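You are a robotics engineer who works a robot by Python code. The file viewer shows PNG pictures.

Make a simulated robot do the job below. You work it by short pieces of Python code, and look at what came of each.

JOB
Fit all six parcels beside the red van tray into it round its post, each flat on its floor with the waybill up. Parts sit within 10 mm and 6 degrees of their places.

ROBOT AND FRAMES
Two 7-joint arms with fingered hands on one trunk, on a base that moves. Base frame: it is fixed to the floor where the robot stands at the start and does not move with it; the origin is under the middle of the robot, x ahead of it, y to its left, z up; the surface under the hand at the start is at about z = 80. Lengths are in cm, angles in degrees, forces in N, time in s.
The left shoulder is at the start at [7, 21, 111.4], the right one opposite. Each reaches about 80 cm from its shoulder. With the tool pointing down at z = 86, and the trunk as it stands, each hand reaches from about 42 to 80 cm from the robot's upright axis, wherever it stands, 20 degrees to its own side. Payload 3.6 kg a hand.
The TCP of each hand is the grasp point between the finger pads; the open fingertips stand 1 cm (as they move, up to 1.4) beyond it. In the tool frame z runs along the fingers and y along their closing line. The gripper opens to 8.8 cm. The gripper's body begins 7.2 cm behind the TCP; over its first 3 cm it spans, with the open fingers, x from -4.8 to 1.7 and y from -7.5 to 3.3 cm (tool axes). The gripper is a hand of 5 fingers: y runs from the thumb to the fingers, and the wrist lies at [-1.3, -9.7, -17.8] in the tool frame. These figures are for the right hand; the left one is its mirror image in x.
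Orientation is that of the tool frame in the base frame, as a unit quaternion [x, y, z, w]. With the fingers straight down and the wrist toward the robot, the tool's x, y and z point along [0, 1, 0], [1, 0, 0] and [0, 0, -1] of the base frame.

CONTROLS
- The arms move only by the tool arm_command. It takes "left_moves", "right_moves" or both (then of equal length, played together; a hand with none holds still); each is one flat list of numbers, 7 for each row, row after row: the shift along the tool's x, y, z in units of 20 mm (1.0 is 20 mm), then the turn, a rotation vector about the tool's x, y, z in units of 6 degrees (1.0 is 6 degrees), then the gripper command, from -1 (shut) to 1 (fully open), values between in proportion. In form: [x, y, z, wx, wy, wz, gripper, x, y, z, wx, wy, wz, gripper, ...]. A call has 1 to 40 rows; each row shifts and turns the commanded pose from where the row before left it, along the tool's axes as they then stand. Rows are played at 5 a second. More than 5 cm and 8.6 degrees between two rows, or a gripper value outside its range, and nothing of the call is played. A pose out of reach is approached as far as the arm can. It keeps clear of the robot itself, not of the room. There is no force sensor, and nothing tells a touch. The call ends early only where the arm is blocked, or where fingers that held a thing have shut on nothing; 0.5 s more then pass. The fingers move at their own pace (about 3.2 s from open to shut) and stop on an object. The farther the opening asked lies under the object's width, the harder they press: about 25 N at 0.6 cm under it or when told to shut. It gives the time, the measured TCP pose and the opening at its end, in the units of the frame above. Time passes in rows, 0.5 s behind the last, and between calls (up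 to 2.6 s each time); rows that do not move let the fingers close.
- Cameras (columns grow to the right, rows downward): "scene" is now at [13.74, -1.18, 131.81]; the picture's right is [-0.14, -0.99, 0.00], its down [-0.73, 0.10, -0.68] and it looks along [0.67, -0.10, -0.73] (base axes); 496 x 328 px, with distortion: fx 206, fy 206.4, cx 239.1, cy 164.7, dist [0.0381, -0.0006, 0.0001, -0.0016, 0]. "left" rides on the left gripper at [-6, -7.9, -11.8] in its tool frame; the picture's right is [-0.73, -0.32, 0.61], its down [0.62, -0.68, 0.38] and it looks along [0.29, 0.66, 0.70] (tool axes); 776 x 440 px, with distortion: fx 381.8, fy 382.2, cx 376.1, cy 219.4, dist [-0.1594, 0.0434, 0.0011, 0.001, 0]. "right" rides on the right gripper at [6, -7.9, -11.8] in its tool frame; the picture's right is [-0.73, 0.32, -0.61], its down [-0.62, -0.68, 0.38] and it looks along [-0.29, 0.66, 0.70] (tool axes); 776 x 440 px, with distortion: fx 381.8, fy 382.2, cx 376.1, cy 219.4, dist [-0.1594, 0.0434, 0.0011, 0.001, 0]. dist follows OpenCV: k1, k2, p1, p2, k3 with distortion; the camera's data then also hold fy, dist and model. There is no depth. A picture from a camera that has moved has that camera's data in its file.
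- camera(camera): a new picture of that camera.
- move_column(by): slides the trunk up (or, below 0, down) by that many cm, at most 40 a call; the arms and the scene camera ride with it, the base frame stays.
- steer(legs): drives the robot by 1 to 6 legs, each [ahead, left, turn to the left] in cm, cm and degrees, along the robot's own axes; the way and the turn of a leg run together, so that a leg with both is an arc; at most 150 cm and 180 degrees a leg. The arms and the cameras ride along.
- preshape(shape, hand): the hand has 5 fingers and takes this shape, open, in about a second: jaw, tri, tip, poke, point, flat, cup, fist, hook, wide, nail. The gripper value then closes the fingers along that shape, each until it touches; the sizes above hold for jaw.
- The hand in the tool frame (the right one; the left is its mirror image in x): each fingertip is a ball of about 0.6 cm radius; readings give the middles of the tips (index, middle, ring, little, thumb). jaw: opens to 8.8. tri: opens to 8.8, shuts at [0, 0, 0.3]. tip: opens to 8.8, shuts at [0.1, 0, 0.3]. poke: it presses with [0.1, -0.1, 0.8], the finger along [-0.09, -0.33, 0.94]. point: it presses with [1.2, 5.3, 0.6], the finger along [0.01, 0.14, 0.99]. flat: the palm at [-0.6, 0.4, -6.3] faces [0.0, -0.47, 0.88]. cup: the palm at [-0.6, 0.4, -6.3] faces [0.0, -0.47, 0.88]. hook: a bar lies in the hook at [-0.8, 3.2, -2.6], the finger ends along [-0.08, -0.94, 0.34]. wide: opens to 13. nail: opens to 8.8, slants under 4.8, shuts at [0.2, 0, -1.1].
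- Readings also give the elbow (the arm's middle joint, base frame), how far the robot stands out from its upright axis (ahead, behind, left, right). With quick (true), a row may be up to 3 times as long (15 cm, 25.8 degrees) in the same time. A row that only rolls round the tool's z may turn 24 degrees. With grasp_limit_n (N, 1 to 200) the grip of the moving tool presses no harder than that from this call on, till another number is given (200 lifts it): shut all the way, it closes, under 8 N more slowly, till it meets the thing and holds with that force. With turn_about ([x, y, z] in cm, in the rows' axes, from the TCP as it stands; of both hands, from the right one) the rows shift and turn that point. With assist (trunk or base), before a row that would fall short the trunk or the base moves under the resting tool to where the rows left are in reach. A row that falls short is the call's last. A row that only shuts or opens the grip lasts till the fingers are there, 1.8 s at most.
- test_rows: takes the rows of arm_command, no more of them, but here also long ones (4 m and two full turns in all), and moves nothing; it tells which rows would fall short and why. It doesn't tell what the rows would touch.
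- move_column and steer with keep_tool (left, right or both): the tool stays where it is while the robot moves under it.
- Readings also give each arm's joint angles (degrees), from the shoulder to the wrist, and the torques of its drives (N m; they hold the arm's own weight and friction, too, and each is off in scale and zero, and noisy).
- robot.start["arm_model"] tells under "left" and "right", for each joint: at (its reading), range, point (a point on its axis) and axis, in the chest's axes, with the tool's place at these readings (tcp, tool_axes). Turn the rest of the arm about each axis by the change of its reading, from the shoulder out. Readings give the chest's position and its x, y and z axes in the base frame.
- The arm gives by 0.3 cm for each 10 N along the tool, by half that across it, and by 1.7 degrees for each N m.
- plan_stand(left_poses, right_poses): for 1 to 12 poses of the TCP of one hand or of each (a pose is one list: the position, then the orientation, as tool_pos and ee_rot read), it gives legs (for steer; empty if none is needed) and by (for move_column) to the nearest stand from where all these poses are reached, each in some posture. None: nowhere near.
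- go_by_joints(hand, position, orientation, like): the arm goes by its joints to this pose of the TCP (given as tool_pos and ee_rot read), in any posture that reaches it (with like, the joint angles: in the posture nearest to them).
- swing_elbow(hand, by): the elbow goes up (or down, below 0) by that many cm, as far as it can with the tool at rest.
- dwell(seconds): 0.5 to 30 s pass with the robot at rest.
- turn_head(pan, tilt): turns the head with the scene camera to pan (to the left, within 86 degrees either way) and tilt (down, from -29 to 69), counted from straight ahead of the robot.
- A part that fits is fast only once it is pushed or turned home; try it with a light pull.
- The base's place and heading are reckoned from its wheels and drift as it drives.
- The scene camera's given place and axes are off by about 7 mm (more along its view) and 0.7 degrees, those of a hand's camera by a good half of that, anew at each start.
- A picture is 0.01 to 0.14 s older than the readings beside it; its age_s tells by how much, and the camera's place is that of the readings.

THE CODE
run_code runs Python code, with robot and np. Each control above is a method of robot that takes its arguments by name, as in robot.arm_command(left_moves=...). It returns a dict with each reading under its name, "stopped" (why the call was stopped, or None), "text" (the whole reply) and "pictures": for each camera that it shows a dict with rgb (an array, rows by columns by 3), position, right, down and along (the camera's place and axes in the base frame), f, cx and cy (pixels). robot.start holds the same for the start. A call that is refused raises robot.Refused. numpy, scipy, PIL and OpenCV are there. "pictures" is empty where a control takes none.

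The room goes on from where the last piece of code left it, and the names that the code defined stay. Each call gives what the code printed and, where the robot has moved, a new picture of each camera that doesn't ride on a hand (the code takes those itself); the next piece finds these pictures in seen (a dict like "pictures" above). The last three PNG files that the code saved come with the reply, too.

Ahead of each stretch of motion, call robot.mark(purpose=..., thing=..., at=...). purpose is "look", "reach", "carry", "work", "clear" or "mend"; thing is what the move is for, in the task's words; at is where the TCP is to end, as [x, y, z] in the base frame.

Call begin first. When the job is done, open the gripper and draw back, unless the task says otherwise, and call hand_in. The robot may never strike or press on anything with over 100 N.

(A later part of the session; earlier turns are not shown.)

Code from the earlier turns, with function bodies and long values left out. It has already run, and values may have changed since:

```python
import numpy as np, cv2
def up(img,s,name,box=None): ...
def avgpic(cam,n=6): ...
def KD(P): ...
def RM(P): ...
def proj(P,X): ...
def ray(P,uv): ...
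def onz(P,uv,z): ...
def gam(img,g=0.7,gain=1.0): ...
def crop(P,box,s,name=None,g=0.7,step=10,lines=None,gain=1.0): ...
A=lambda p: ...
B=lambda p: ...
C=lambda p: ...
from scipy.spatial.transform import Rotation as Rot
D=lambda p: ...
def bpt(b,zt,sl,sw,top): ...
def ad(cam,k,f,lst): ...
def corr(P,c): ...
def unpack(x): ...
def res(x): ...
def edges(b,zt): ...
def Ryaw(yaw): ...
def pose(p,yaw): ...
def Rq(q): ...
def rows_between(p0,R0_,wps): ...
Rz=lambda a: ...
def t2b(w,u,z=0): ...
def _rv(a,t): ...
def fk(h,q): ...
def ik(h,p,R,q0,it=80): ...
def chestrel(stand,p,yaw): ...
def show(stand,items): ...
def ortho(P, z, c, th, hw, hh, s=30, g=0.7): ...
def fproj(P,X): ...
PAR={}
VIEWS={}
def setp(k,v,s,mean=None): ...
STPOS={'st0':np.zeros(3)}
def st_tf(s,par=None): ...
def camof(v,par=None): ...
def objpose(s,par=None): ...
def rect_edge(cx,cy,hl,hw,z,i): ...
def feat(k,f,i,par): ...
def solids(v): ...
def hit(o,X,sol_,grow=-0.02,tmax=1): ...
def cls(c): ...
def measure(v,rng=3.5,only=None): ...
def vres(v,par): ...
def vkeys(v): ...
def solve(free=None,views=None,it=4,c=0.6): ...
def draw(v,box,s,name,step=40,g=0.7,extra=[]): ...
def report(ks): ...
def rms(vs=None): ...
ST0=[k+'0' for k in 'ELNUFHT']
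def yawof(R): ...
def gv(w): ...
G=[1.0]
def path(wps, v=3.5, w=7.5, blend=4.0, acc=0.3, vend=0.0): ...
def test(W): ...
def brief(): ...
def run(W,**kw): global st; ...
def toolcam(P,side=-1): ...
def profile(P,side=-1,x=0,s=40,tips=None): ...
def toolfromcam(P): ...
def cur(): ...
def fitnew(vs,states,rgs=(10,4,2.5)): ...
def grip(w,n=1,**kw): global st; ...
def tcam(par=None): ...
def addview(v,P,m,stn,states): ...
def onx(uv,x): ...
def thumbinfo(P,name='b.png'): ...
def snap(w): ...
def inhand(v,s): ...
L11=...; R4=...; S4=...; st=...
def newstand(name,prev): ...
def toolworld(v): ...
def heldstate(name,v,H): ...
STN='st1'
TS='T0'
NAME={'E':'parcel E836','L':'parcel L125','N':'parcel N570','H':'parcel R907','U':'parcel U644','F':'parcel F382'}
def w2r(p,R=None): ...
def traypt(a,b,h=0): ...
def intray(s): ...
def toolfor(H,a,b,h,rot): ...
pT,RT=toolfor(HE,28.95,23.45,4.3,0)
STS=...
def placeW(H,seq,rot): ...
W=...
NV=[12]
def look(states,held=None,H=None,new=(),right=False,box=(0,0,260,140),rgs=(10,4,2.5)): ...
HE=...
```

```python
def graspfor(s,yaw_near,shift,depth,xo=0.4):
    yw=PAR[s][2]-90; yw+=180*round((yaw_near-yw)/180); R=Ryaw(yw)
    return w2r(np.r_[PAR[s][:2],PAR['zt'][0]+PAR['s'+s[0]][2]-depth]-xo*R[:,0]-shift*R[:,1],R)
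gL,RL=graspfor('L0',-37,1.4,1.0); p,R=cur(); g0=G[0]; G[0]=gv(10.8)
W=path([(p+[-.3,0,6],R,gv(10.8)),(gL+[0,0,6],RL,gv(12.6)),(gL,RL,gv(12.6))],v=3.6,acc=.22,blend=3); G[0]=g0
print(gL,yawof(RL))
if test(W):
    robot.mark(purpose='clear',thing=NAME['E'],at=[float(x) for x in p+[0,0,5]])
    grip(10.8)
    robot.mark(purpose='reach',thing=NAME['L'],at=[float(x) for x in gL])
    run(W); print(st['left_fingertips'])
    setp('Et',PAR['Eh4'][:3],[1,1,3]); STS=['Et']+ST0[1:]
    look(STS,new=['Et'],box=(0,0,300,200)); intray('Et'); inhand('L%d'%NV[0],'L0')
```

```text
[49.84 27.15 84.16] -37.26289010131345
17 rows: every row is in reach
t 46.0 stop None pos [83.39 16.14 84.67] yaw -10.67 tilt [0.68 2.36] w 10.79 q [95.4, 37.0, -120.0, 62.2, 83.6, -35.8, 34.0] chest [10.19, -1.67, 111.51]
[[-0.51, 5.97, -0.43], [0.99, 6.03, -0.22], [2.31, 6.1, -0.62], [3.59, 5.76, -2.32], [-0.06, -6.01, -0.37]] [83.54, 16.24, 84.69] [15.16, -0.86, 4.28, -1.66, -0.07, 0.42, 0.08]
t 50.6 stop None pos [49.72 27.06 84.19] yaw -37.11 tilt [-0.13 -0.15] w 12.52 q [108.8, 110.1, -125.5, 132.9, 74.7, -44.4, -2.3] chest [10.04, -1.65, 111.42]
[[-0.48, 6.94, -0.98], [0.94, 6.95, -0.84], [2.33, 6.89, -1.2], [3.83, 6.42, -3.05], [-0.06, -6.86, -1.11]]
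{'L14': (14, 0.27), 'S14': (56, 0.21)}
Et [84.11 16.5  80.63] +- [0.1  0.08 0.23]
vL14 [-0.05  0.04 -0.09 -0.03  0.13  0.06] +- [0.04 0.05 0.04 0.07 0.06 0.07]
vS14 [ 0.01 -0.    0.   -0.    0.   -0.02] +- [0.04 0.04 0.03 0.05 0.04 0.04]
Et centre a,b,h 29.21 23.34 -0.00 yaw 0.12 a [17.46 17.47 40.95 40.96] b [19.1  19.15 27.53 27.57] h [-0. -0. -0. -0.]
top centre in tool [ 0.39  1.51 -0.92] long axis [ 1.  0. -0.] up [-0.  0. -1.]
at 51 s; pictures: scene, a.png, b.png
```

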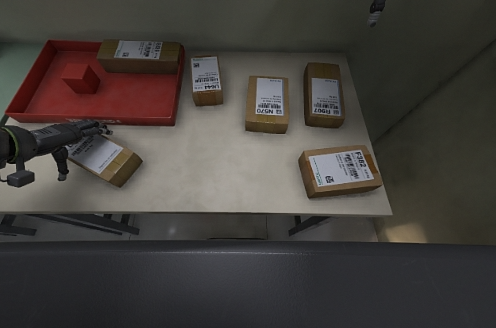

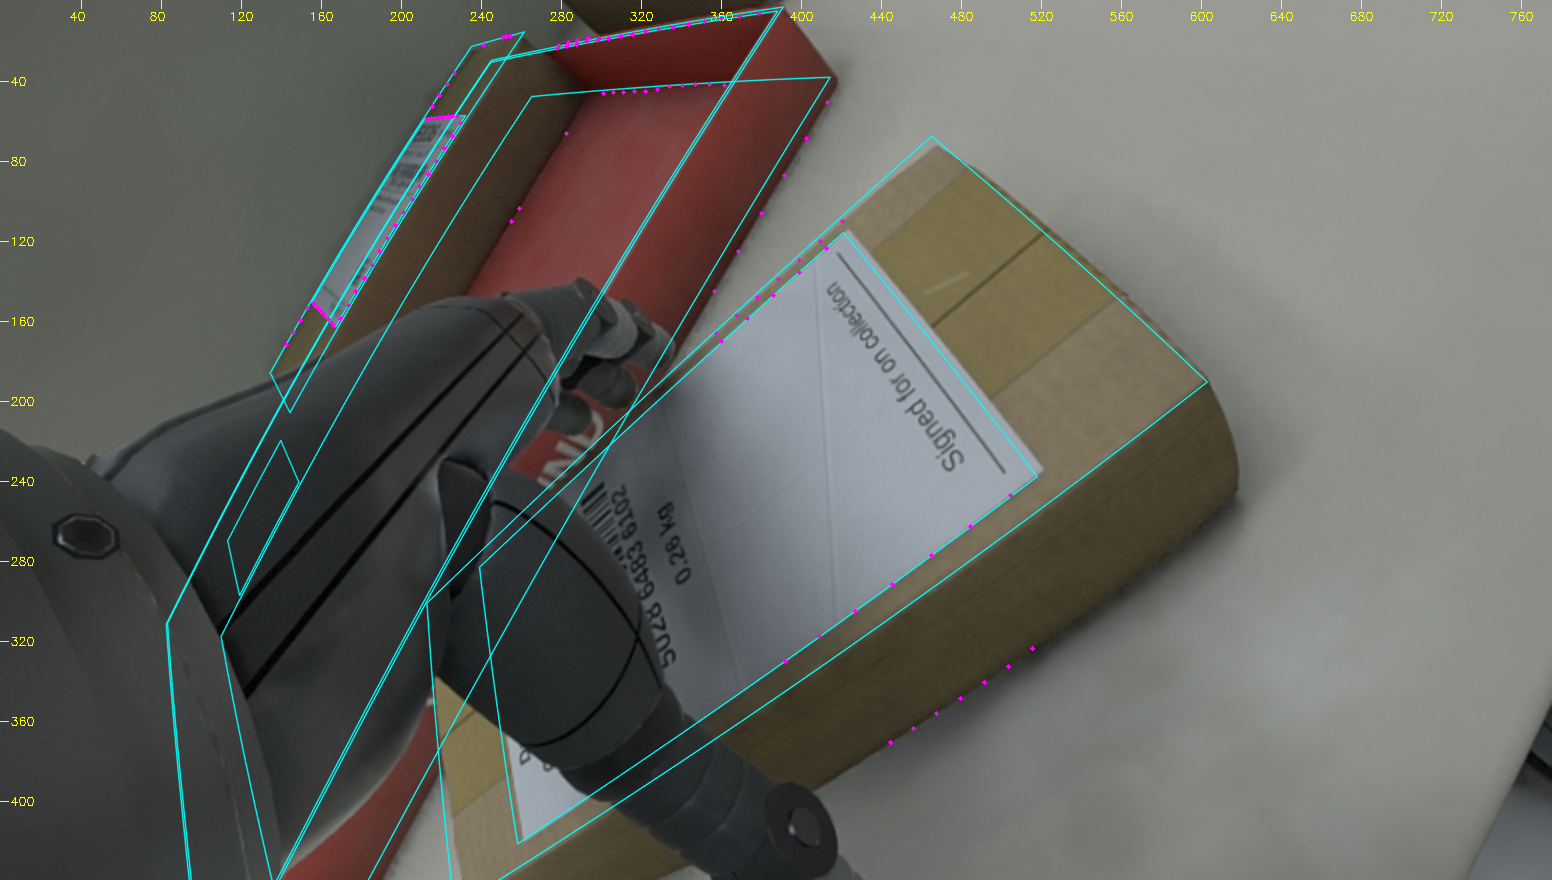

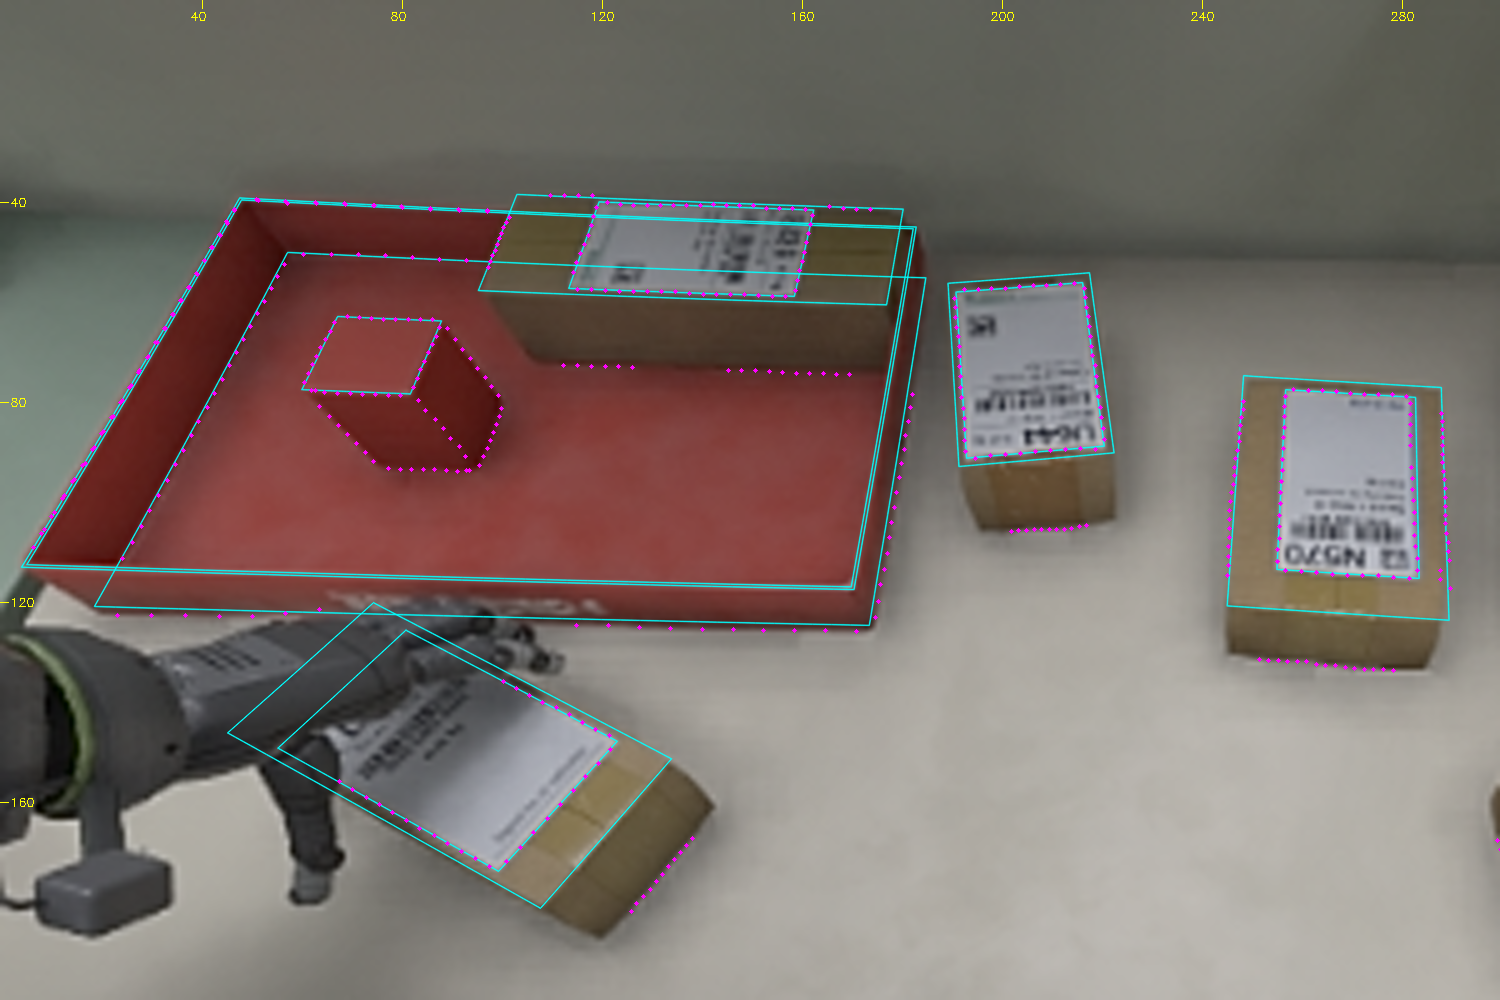

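```python
grip(7.7,grasp_limit_n=5)
robot.camera(camera='left'); P=avgpic('left',2); thumbinfo(P,'c.png')
setp('L1',PAR['L0']-np.r_[.5*RL[:2,1],0],[2,2,4]); STS=['Et','L1']+ST0[2:]
measure('L14',5); solve(it=2)
look(STS,new=['L1'],box=(0,0,300,200),rgs=(16,8,4,3)); HL=inhand('L%d'%NV[0],'L1')
```

```text
t 52.6 stop None pos [49.7  27.1  84.23] yaw -37.12 tilt [-0.12 -0.14] w 9.51 q [108.8, 110.1, -125.4, 132.9, 74.8, -44.5, -2.4] chest [10.0, -1.64, 111.42]
[[-0.54, 5.61, -0.35], [0.79, 5.09, 0.25], [2.33, 5.16, -0.06], [3.58, 4.77, -1.66], [0.02, -4.85, 0.18]] [49.77, 27.19, 84.4] [1.18, -3.61, 4.4, 1.49, 0.1, 0.69, 0.07]
{'L15': (15, 0.14), 'S15': (57, 0.21)}
L1 [50.05 27.19 53.94] +- [0.07 0.06 0.17]
vL15 [-0.07  0.03 -0.08 -0.03  0.07  0.04] +- [0.04 0.04 0.04 0.06 0.05 0.07]
vS15 [ 0.03  0.02  0.01 -0.02 -0.    0.  ] +- [0.04 0.04 0.03 0.05 0.04 0.04]
top centre in tool [ 0.16  0.44 -0.93] long axis [ 1.   -0.02 -0.  ] up [-0.  0. -1.]
at 53 s; pictures: scene, c.png, a.png, b.png
```

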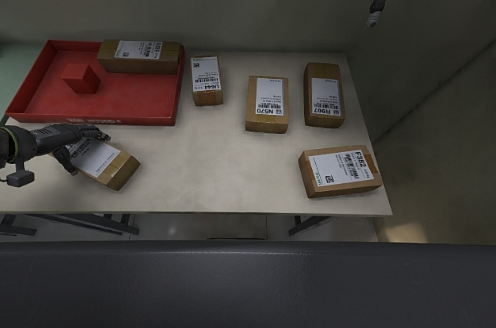

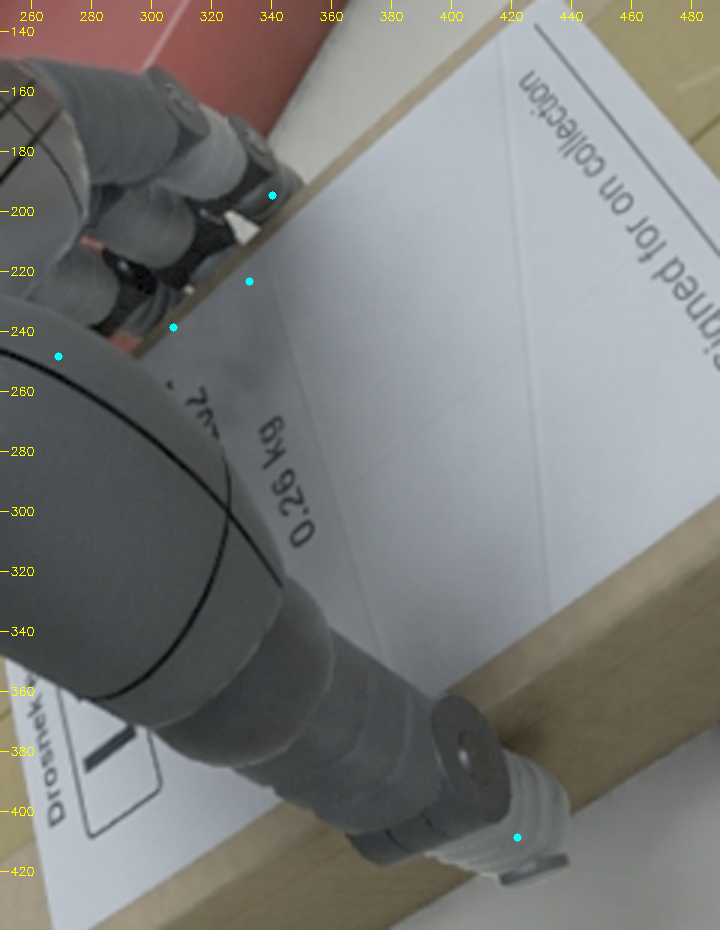

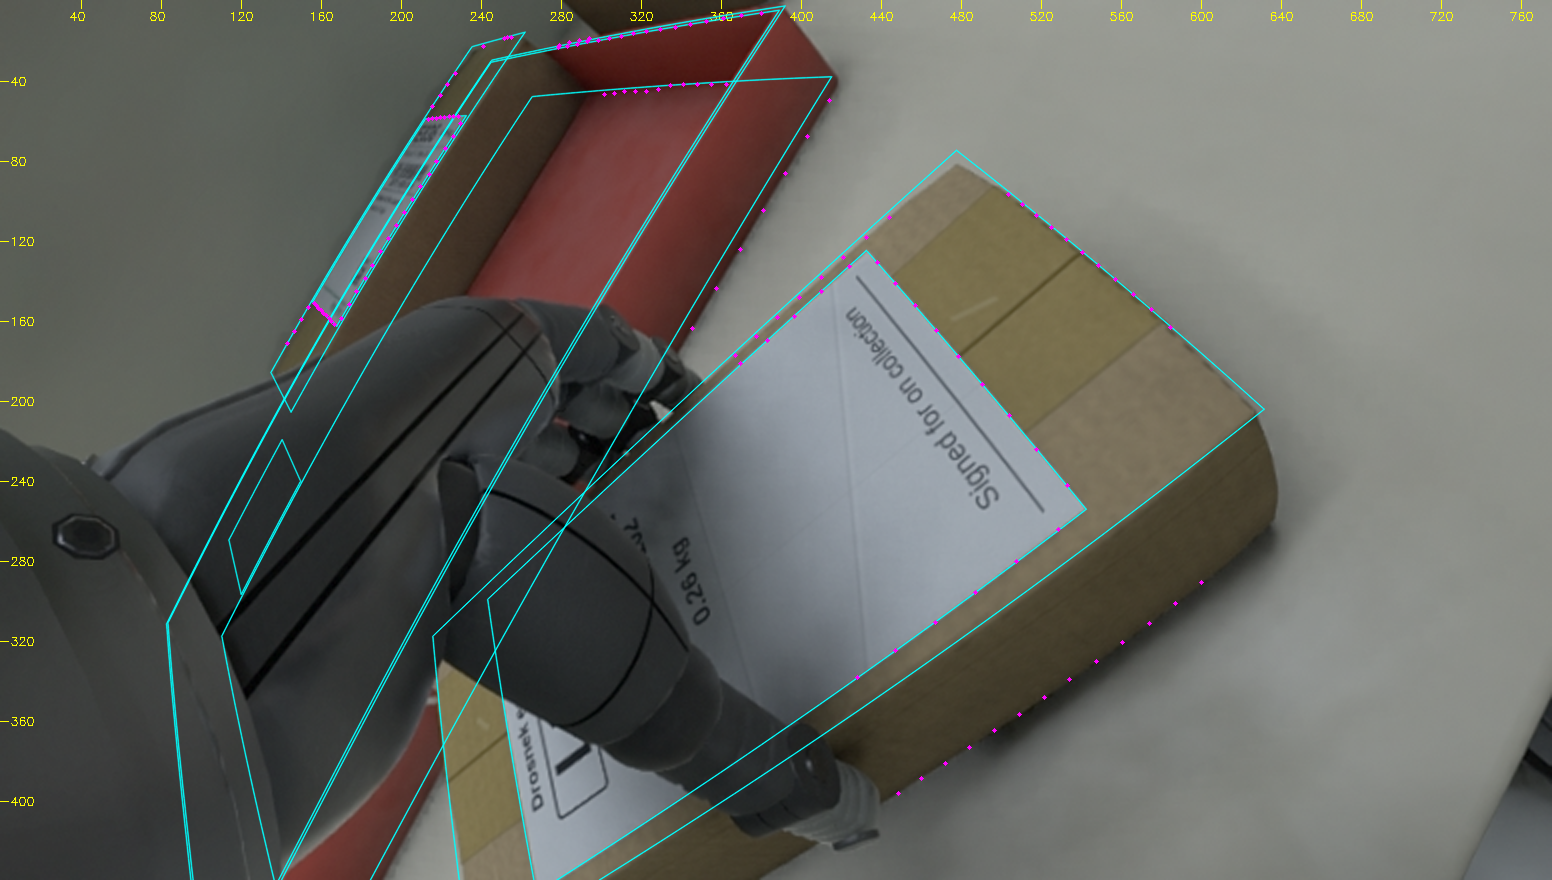

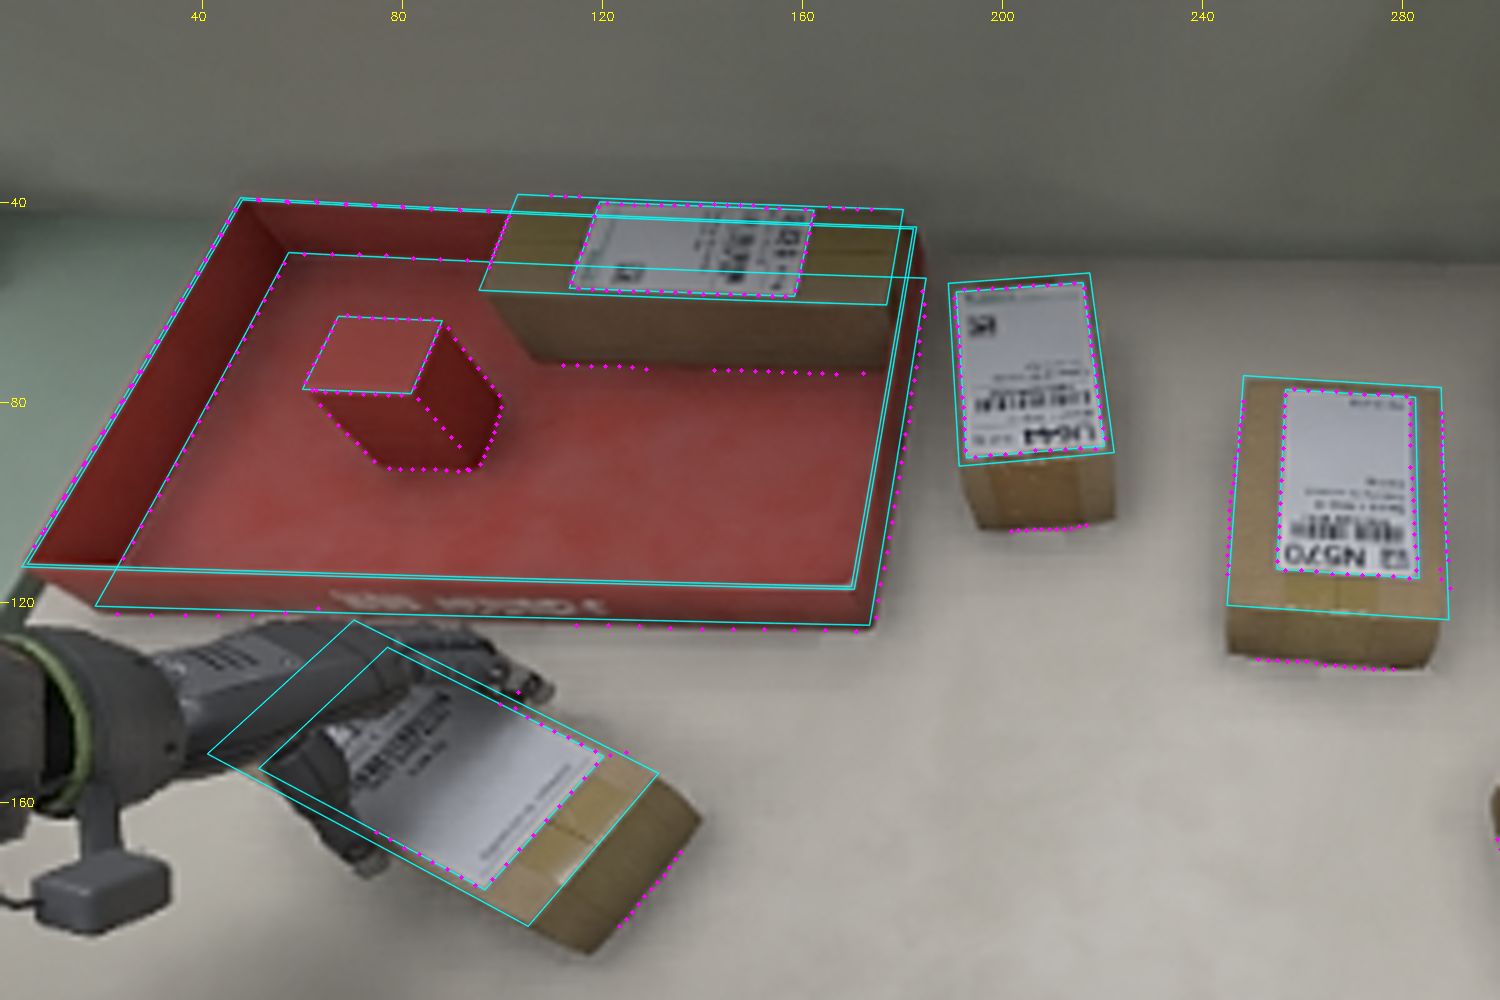

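```python
grip(7.0,n=3,grasp_limit_n=12)
robot.camera(camera='left'); P=avgpic('left',2); thumbinfo(P,'c.png')
print(robot.test_rows(left_moves=[0,0,0,0,0,0,0])['text'],cur()[0])
```

```text
t 53.6 stop None pos [49.75 27.11 84.5 ] yaw -37.10 tilt [-0.15 -0.1 ] w 8.8 q [108.8, 110.0, -125.3, 132.9, 74.9, -44.6, -2.3] chest [10.01, -1.66, 111.42]
[[-0.48, 5.37, -0.01], [1.02, 5.13, 0.32], [2.33, 5.16, -0.06], [3.62, 4.61, -1.52], [-0.05, -4.64, 0.3]] [49.82, 27.11, 84.3] [0.56, -3.35, 3.85, 1.38, 0.08, 0.34, 0.09]
every row is in reach
left fingertips at the last pose, as now bent (base frame): [[53.8, 23.5, 84.3], [54.6, 24.9, 83.9], [55.4, 25.8, 84.3], [55.7, 27.2, 85.7], [46.2, 29.9, 84.0]] [49.75 27.11 84.5 ]
at 54 s; pictures: scene, c.png
```

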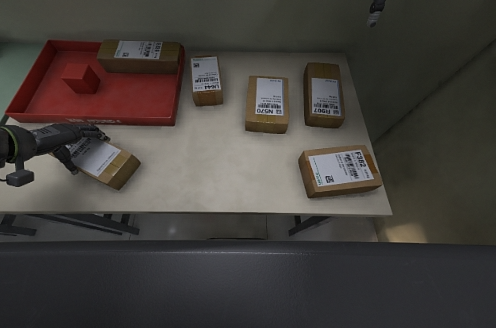

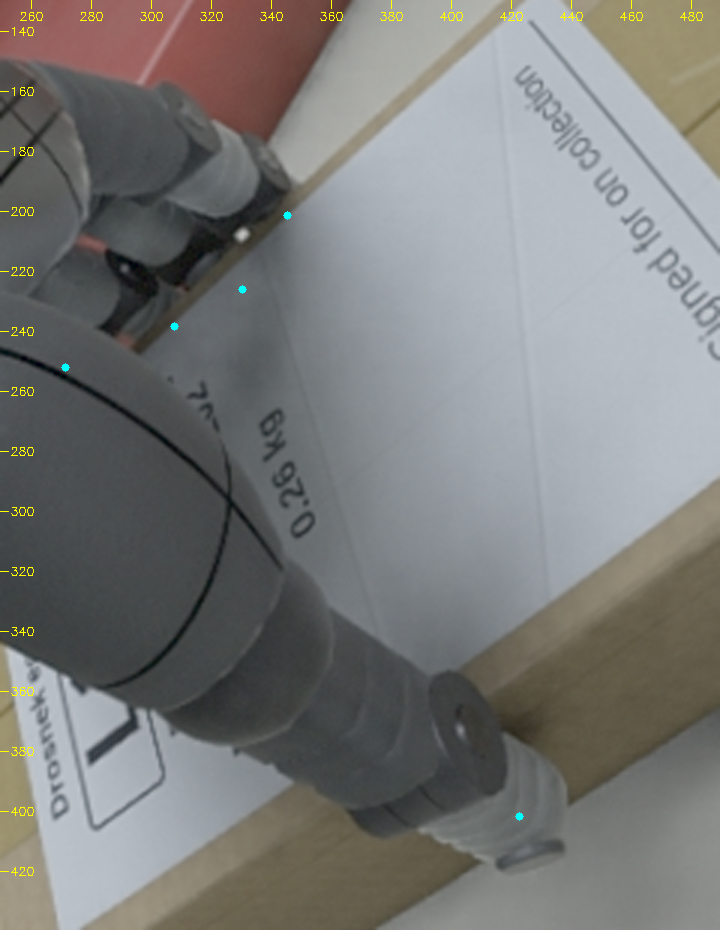

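```python
p,R=cur(); p[2]=84.35
pT,RT=toolfor(HL,36.3,9.5,4.4,-90); print(pT,yawof(RT))
def lift(dz=(.2,.45,.7,1.0,1.1,.9,.6,.25),**kw):
    global st
    R=cur()[1]; rows=[]
    for d in dz: rows+=[float(x) for x in R.T@[0,0,d/2]]+[0,0,0,G[0]]
    st=robot.arm_command(left_moves=rows,**kw); brief(); print(st['left_fingertips'])
robot.mark(purpose='carry',thing=NAME['L'],at=[float(x) for x in pT-[0,0,4.3]])
W=path([(p+[0,0,5.2],R,G[0]),(pT+[0,0,2],RT,G[0]),(pT-[0,0,4.3],RT,G[0])],v=3,acc=.22,blend=2)
if test(W):
    lift(grasp_limit_n=14)
    HL=look(['Et','Lh1']+ST0[2:],'Lh1',HL,box=(0,0,300,200),rgs=(16,8,4,3))
```

```text
[69.22 12.03 89.11] -100.44783833639154
16 rows: every row is in reach
t 55.8 stop None pos [49.91 27.2  89.49] yaw -37.05 tilt [-0.08 -0.28] w 8.68 q [109.9, 111.3, -114.8, 135.4, 82.4, -53.7, -2.6] chest [10.06, -1.63, 111.42]
[[-0.62, 5.26, -0.07], [0.9, 5.15, 0.28], [2.28, 5.07, -0.11], [3.62, 4.61, -1.52], [0.12, -4.46, 0.34]]
{'L16': (17, 0.24), 'S16': (56, 0.22)}
Lh1 [50.38 27.3  53.79 85.    0.51 -1.38] +- [0.08 0.08 0.18 0.1  0.31 0.51]
vL16 [ 0.04  0.01  0.03  0.03 -0.06 -0.09] +- [0.04 0.04 0.04 0.06 0.06 0.07]
vS16 [ 0.01  0.   -0.   -0.01 -0.01 -0.01] +- [0.04 0.04 0.03 0.05 0.04 0.04]
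top centre in tool [ 0.18  0.55 -0.85] long axis [ 1.   -0.01 -0.03] up [-0.03  0.01 -1.  ]
at 56 s; pictures: scene, a.png, b.png
```

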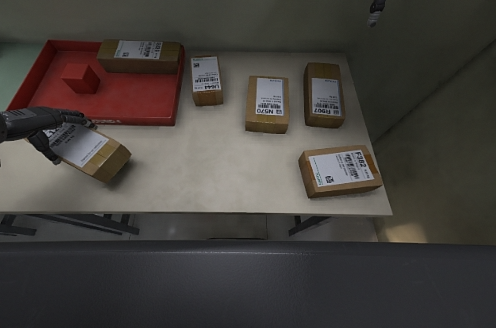

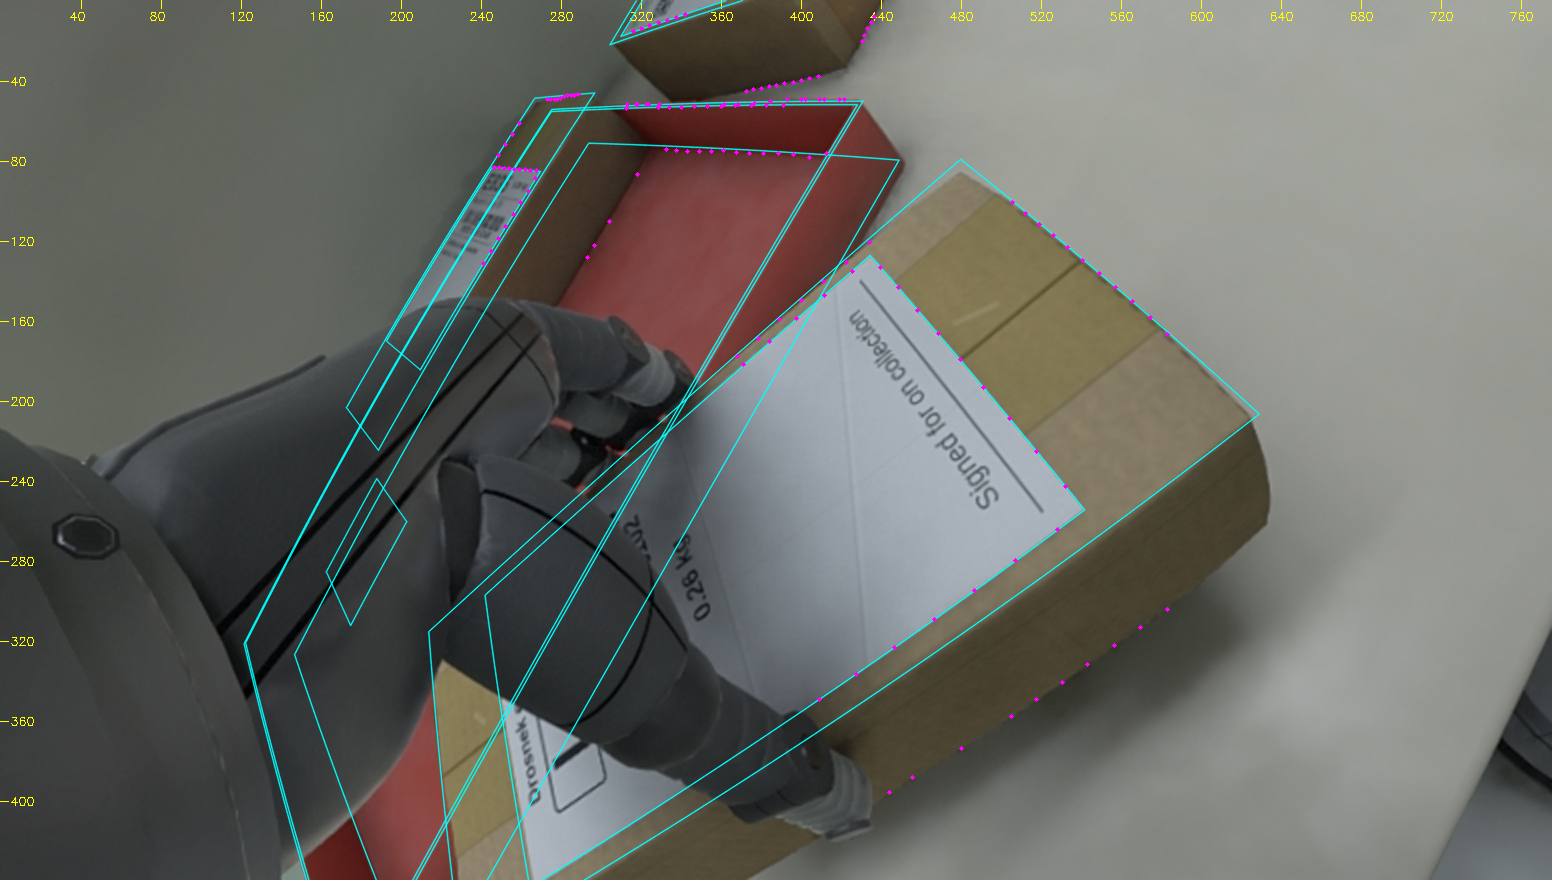

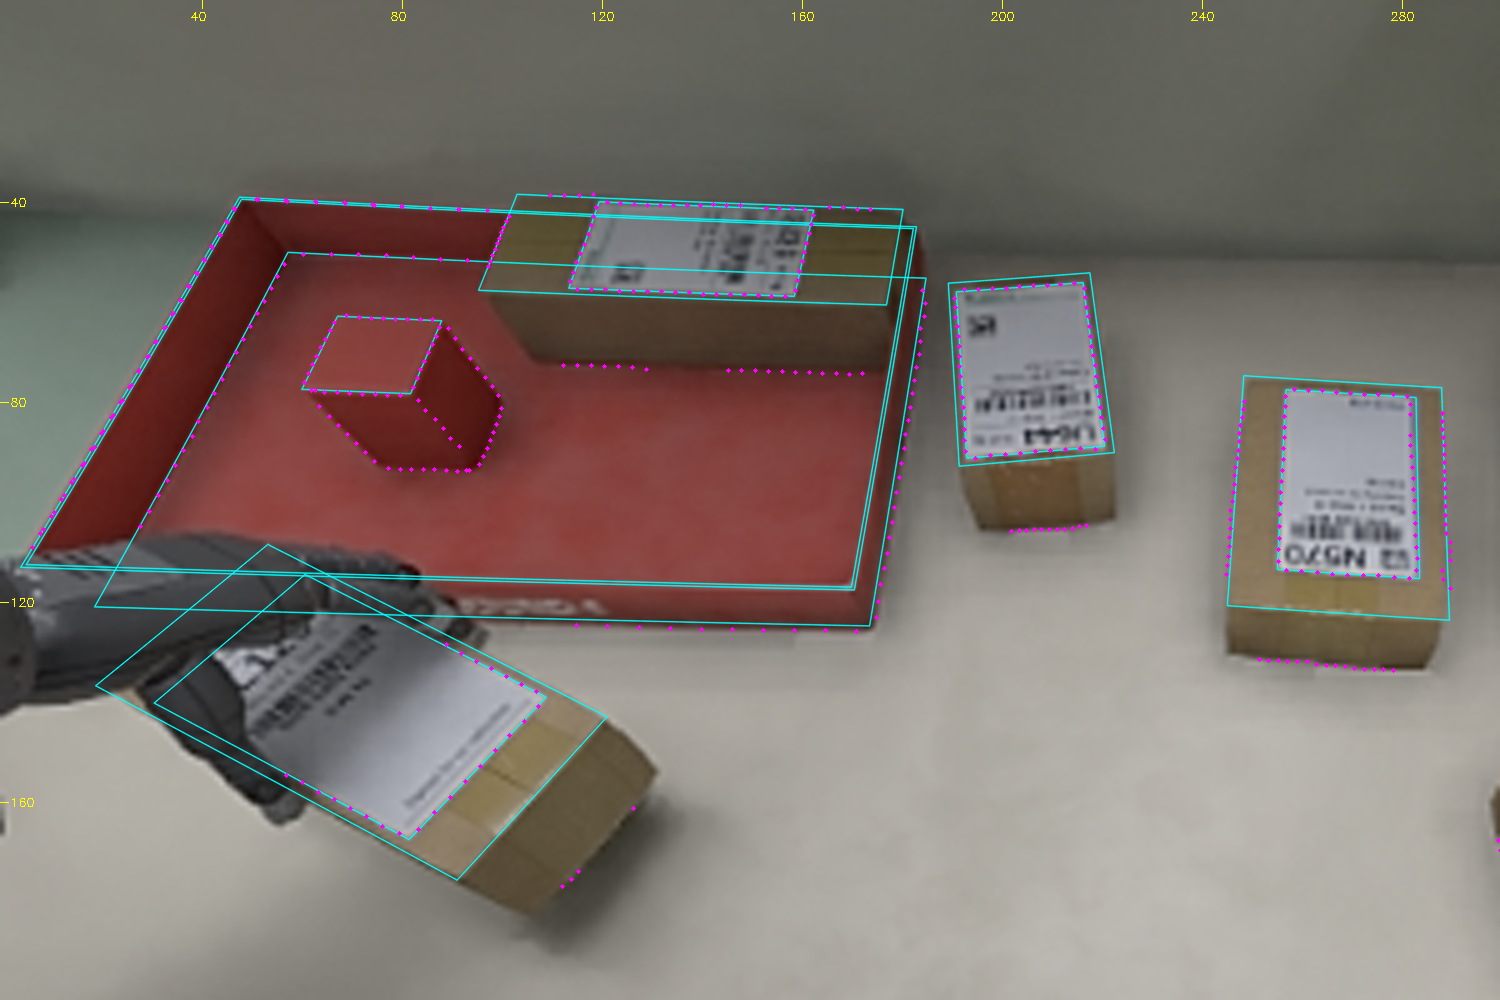

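```python
_measure=measure
def measure(v,rng=3.5,only=None): _measure(v,rng,only or ['lab','top','bot','ibot','ptop','pbot','pver'])
PAR['sT'][3]=.4; PAR['sT'][:2]+=.1
for it_ in range(2):
    for v in VIEWS: measure(v,2.2 if VIEWS[v]['m']=='scene' else 4.5)
    solve(it=3)
report(['zt','lab','cleft','sT','T0','sE','sL']); intray('Et'); HL=inhand('L16','Lh1')
pT,RT=toolfor(HL,36.2,9.55,5.75,-90); p,R=cur()
W=path([(p*.65+pT*.35+[0,0,1.6],Rot.from_rotvec(Rot.from_matrix(RT@R.T).as_rotvec()*.35).as_matrix()@R,G[0]),(pT,RT,G[0])],v=3.0,w=7,acc=.22,blend=6)
robot.mark(purpose='carry',thing=NAME['L'],at=[float(x) for x in pT-[0,0,5.6]])
if test(W+[(pT-[0,0,5.7],RT,0)]):
    run(W); print(st['left_fingertips'])
    HL=look(['Et','Lh2']+ST0[2:],'Lh2',HL,rgs=(16,8,5,3.5)); intray('Lh2'); intray('Et'); report(['sT','sL'])
```

```text
zt [80.02] +- [0.08]
lab [13.02  7.59] +- [0.02 0.01]
cleft [ 0.26 -0.17 -0.48 -0.16 -0.27  0.01] +- [0.04 0.04 0.08 0.06 0.05 0.06]
sT [41.68 28.83  3.68  0.46  0.38  6.47  1.06  5.57  6.06] +- [0.07 0.06 0.03 0.03 0.03 0.03 0.03 0.02 0.03]
T0 [76.34 26.6  80.61] +- [0.08 0.07 0.09]
sE [23.43  8.42  5.03  0.24 -0.08] +- [0.04 0.03 0.02 0.02 0.02]
sL [18.39  8.47  5.24  0.15 -0.03] +- [0.05 0.05 0.03 0.02 0.02]
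Et centre a,b,h 29.20 23.25 0.00 yaw 0.00 a [17.48 17.48 40.91 40.91] b [19.04 19.04 27.45 27.46] h [0. 0. 0. 0.]
top centre in tool [ 0.17  0.53 -0.85] long axis [ 1.   -0.01 -0.03] up [-0.03  0.01 -1.  ]
15 rows: every row is in reach
t 59.0 stop None pos [69.3  12.09 90.34] yaw -100.48 tilt [-1.59 -0.12] w 8.62 q [96.8, 45.6, -108.6, 69.1, 137.3, -69.9, -79.3] chest [10.09, -1.71, 111.58]
[[-0.51, 5.26, -0.03], [0.97, 5.12, 0.28], [2.28, 5.07, -0.11], [3.62, 4.61, -1.52], [0.06, -4.56, 0.27]]
{'L17': (20, 0.29), 'S17': (52, 0.22)}
Lh2 [69.3  11.88 -9.11 86.15  0.52  0.36] +- [0.07 0.06 0.16 0.07 0.25 0.39]
vL17 [-0.01  0.04 -0.07  0.    0.14  0.08] +- [0.04 0.05 0.04 0.06 0.05 0.06]
vS17 [ 0.02 -0.    0.    0.   -0.   -0.01] +- [0.04 0.04 0.03 0.05 0.04 0.04]
top centre in tool [ 0.11  0.46 -1.  ] long axis [ 1.   -0.02 -0.02] up [-0.02  0.02 -1.  ]
Lh2 centre a,b,h 36.11 9.55 5.67 yaw -89.69 a [31.82 31.92 40.29 40.39] b [ 0.33  0.38 18.72 18.76] h [5.69 5.77 5.58 5.65]
Et centre a,b,h 29.20 23.23 -0.00 yaw 0.02 a [17.49 17.49 40.92 40.92] b [19.02 19.03 27.44 27.45] h [-0. -0. -0. -0.]
sT [41.68 28.81  3.69  0.46  0.39  6.47  1.06  5.57  6.07] +- [0.07 0.06 0.03 0.03 0.03 0.03 0.03 0.02 0.03]
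sL [18.38  8.46  5.25  0.15 -0.02] +- [0.05 0.04 0.03 0.02 0.02]
at 59 s; pictures: scene, a.png, b.png
```

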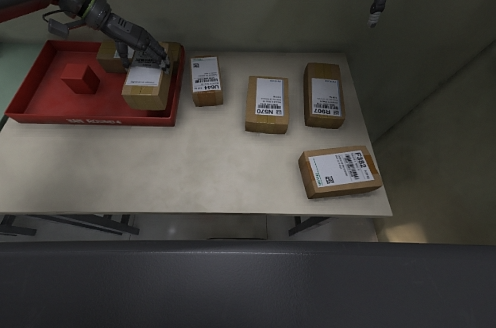

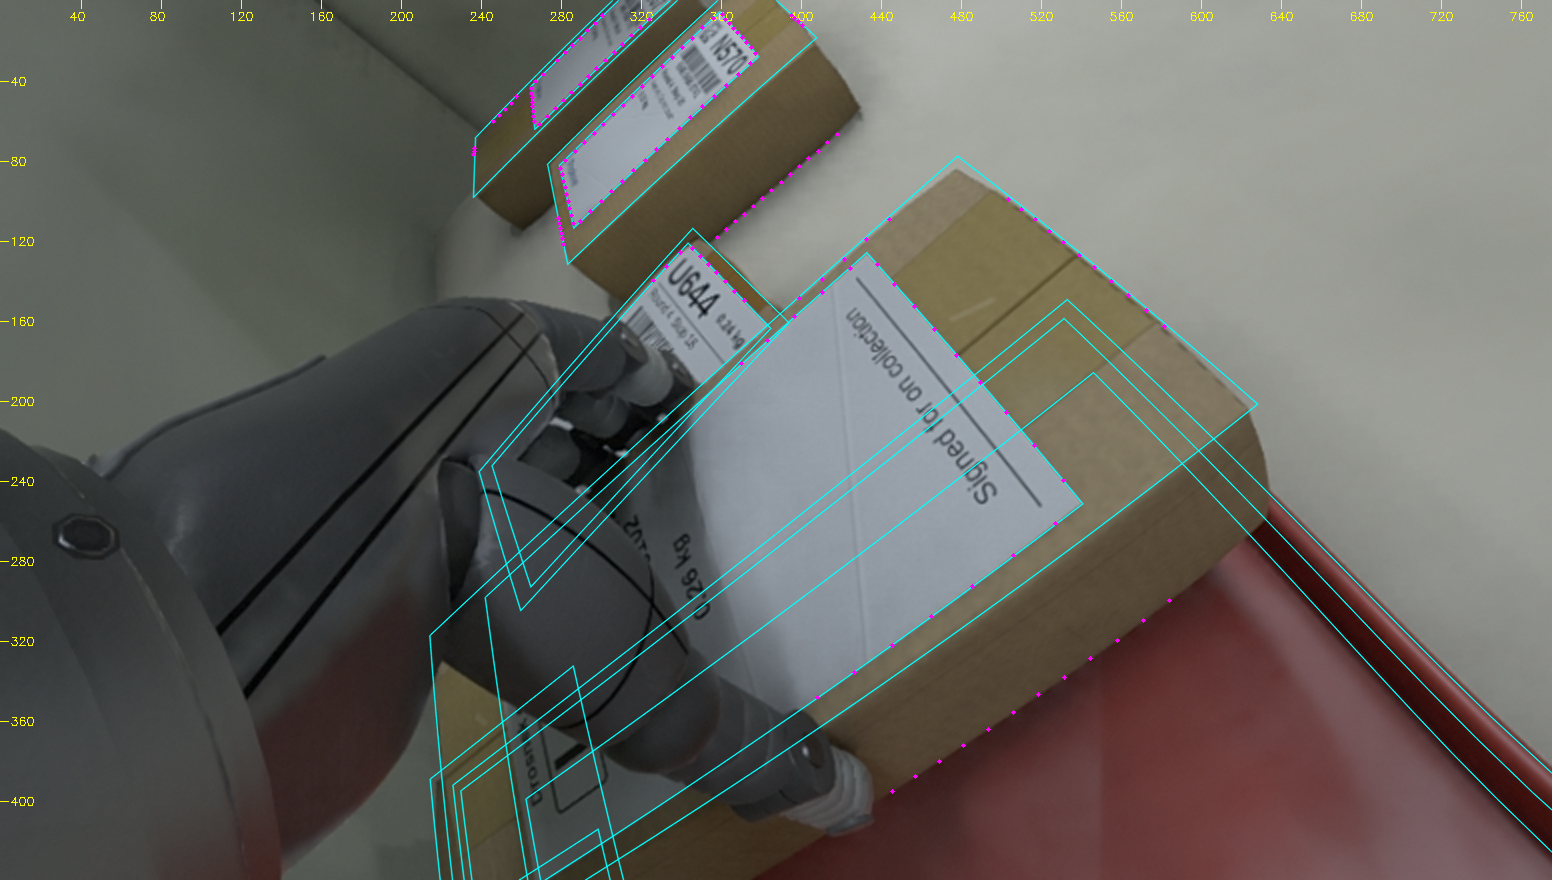

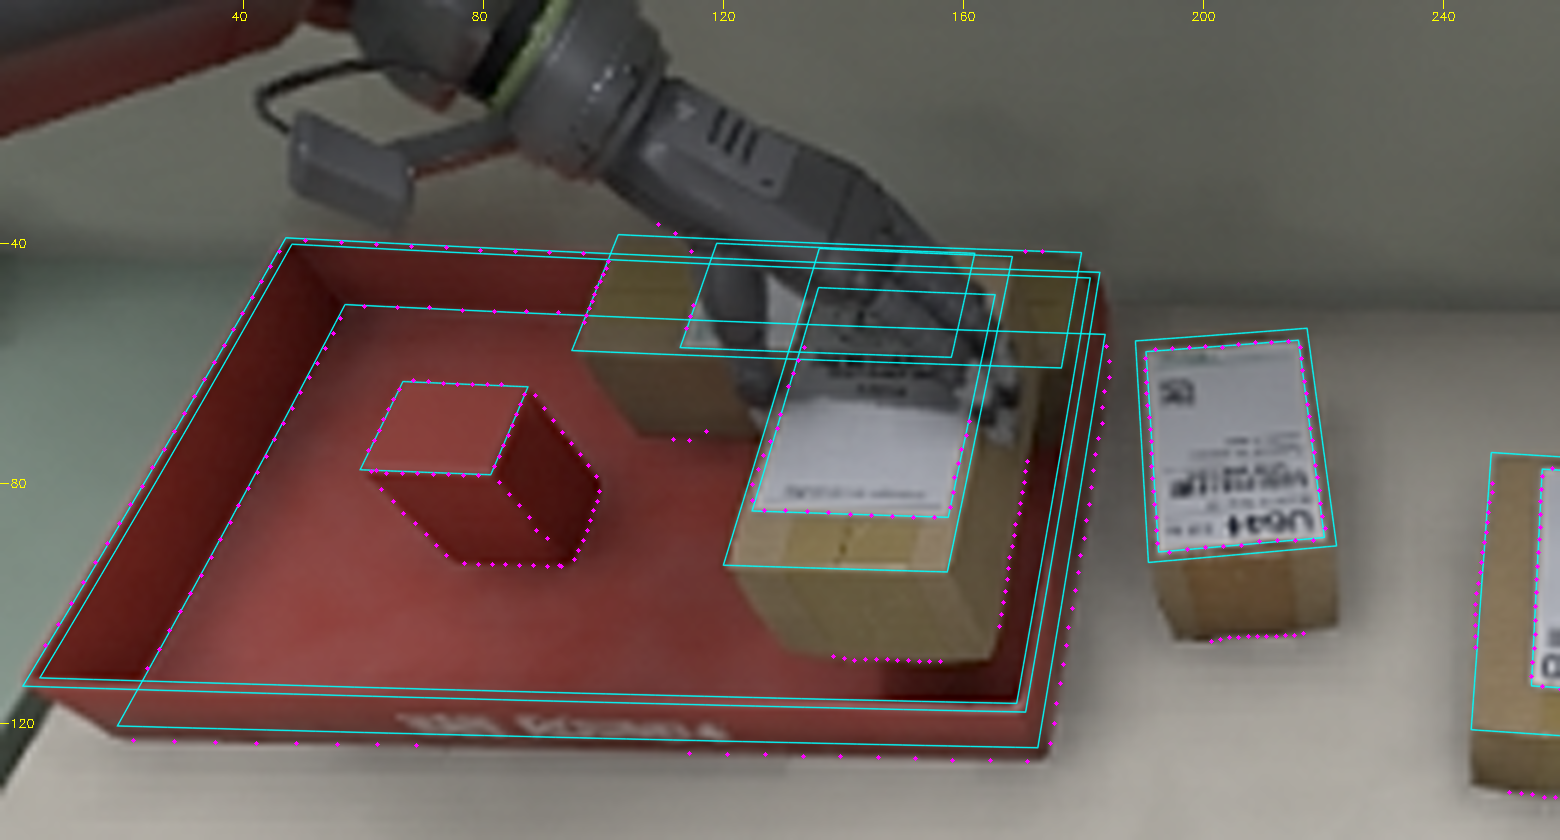

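```python
W=placeW(HL,[(36.12,9.5,5.55),(36.15,9.44,5.25),(36.15,9.44,4.75),(36.15,9.5,4.15),(36.15,9.53,3.55),(36.15,9.53,2.9),(36.2,9.52,2.2),(36.3,9.5,1.5),(36.42,9.5,.9),(36.5,9.5,.45),(36.55,9.5,.22)],-90)
robot.mark(purpose='carry',thing=NAME['L'],at=[float(x) for x in W[-1][0]])
_cur=cur
def runfrom(v,W,**kw):
    # start from the fitted tool pose of view v
    global st
    p,R=w2r(*toolworld(v)); st=robot.arm_command(left_moves=rows_between(p,R,W),**kw); G[0]=W[-1][2]; brief(); print(st['left_fingertips'],st['left_joint torques'])
    if st['stopped']: print(st['text'])
if test(W):
    runfrom('L17',W)
    HL=look(['Et','Lh3']+ST0[2:],'Lh3',HL,rgs=(16,8,5,3.5)); intray('Lh3')
```

```text
11 rows: every row is in reach
t 61.6 stop None pos [69.23 11.64 84.93] yaw -100.39 tilt [-1.41 -0.73] w 8.63 q [90.6, 44.1, -109.2, 67.0, 137.9, -64.9, -83.9] chest [10.21, -1.57, 111.64]
[[-0.51, 5.26, -0.03], [0.91, 5.1, 0.23], [2.28, 5.07, -0.11], [3.62, 4.61, -1.52], [0.06, -4.56, 0.27]] [14.43, -0.9, 5.52, -0.88, 0.87, 0.11, 0.08]
{'L18': (15, 0.26), 'S18': (51, 0.22)}
Lh3 [69.19 11.4  -9.21 80.73 -0.12 -0.03] +- [0.07 0.06 0.17 0.07 0.25 0.39]
vL18 [ 0.01  0.03 -0.05  0.02  0.03  0.01] +- [0.03 0.04 0.05 0.06 0.05 0.07]
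vS18 [ 0.01 -0.01 -0.01  0.01 -0.01 -0.  ] +- [0.04 0.04 0.03 0.05 0.04 0.03]
top centre in tool [ 0.07  0.43 -1.04] long axis [ 1.   -0.02 -0.02] up [-0.02  0.01 -1.  ]
Lh3 centre a,b,h 36.57 9.54 0.23 yaw -89.78 a [32.31 32.38 40.75 40.82] b [ 0.33  0.37 18.71 18.75] h [0.23 0.22 0.24 0.23]
at 62 s; pictures: scene, a.png, b.png
```

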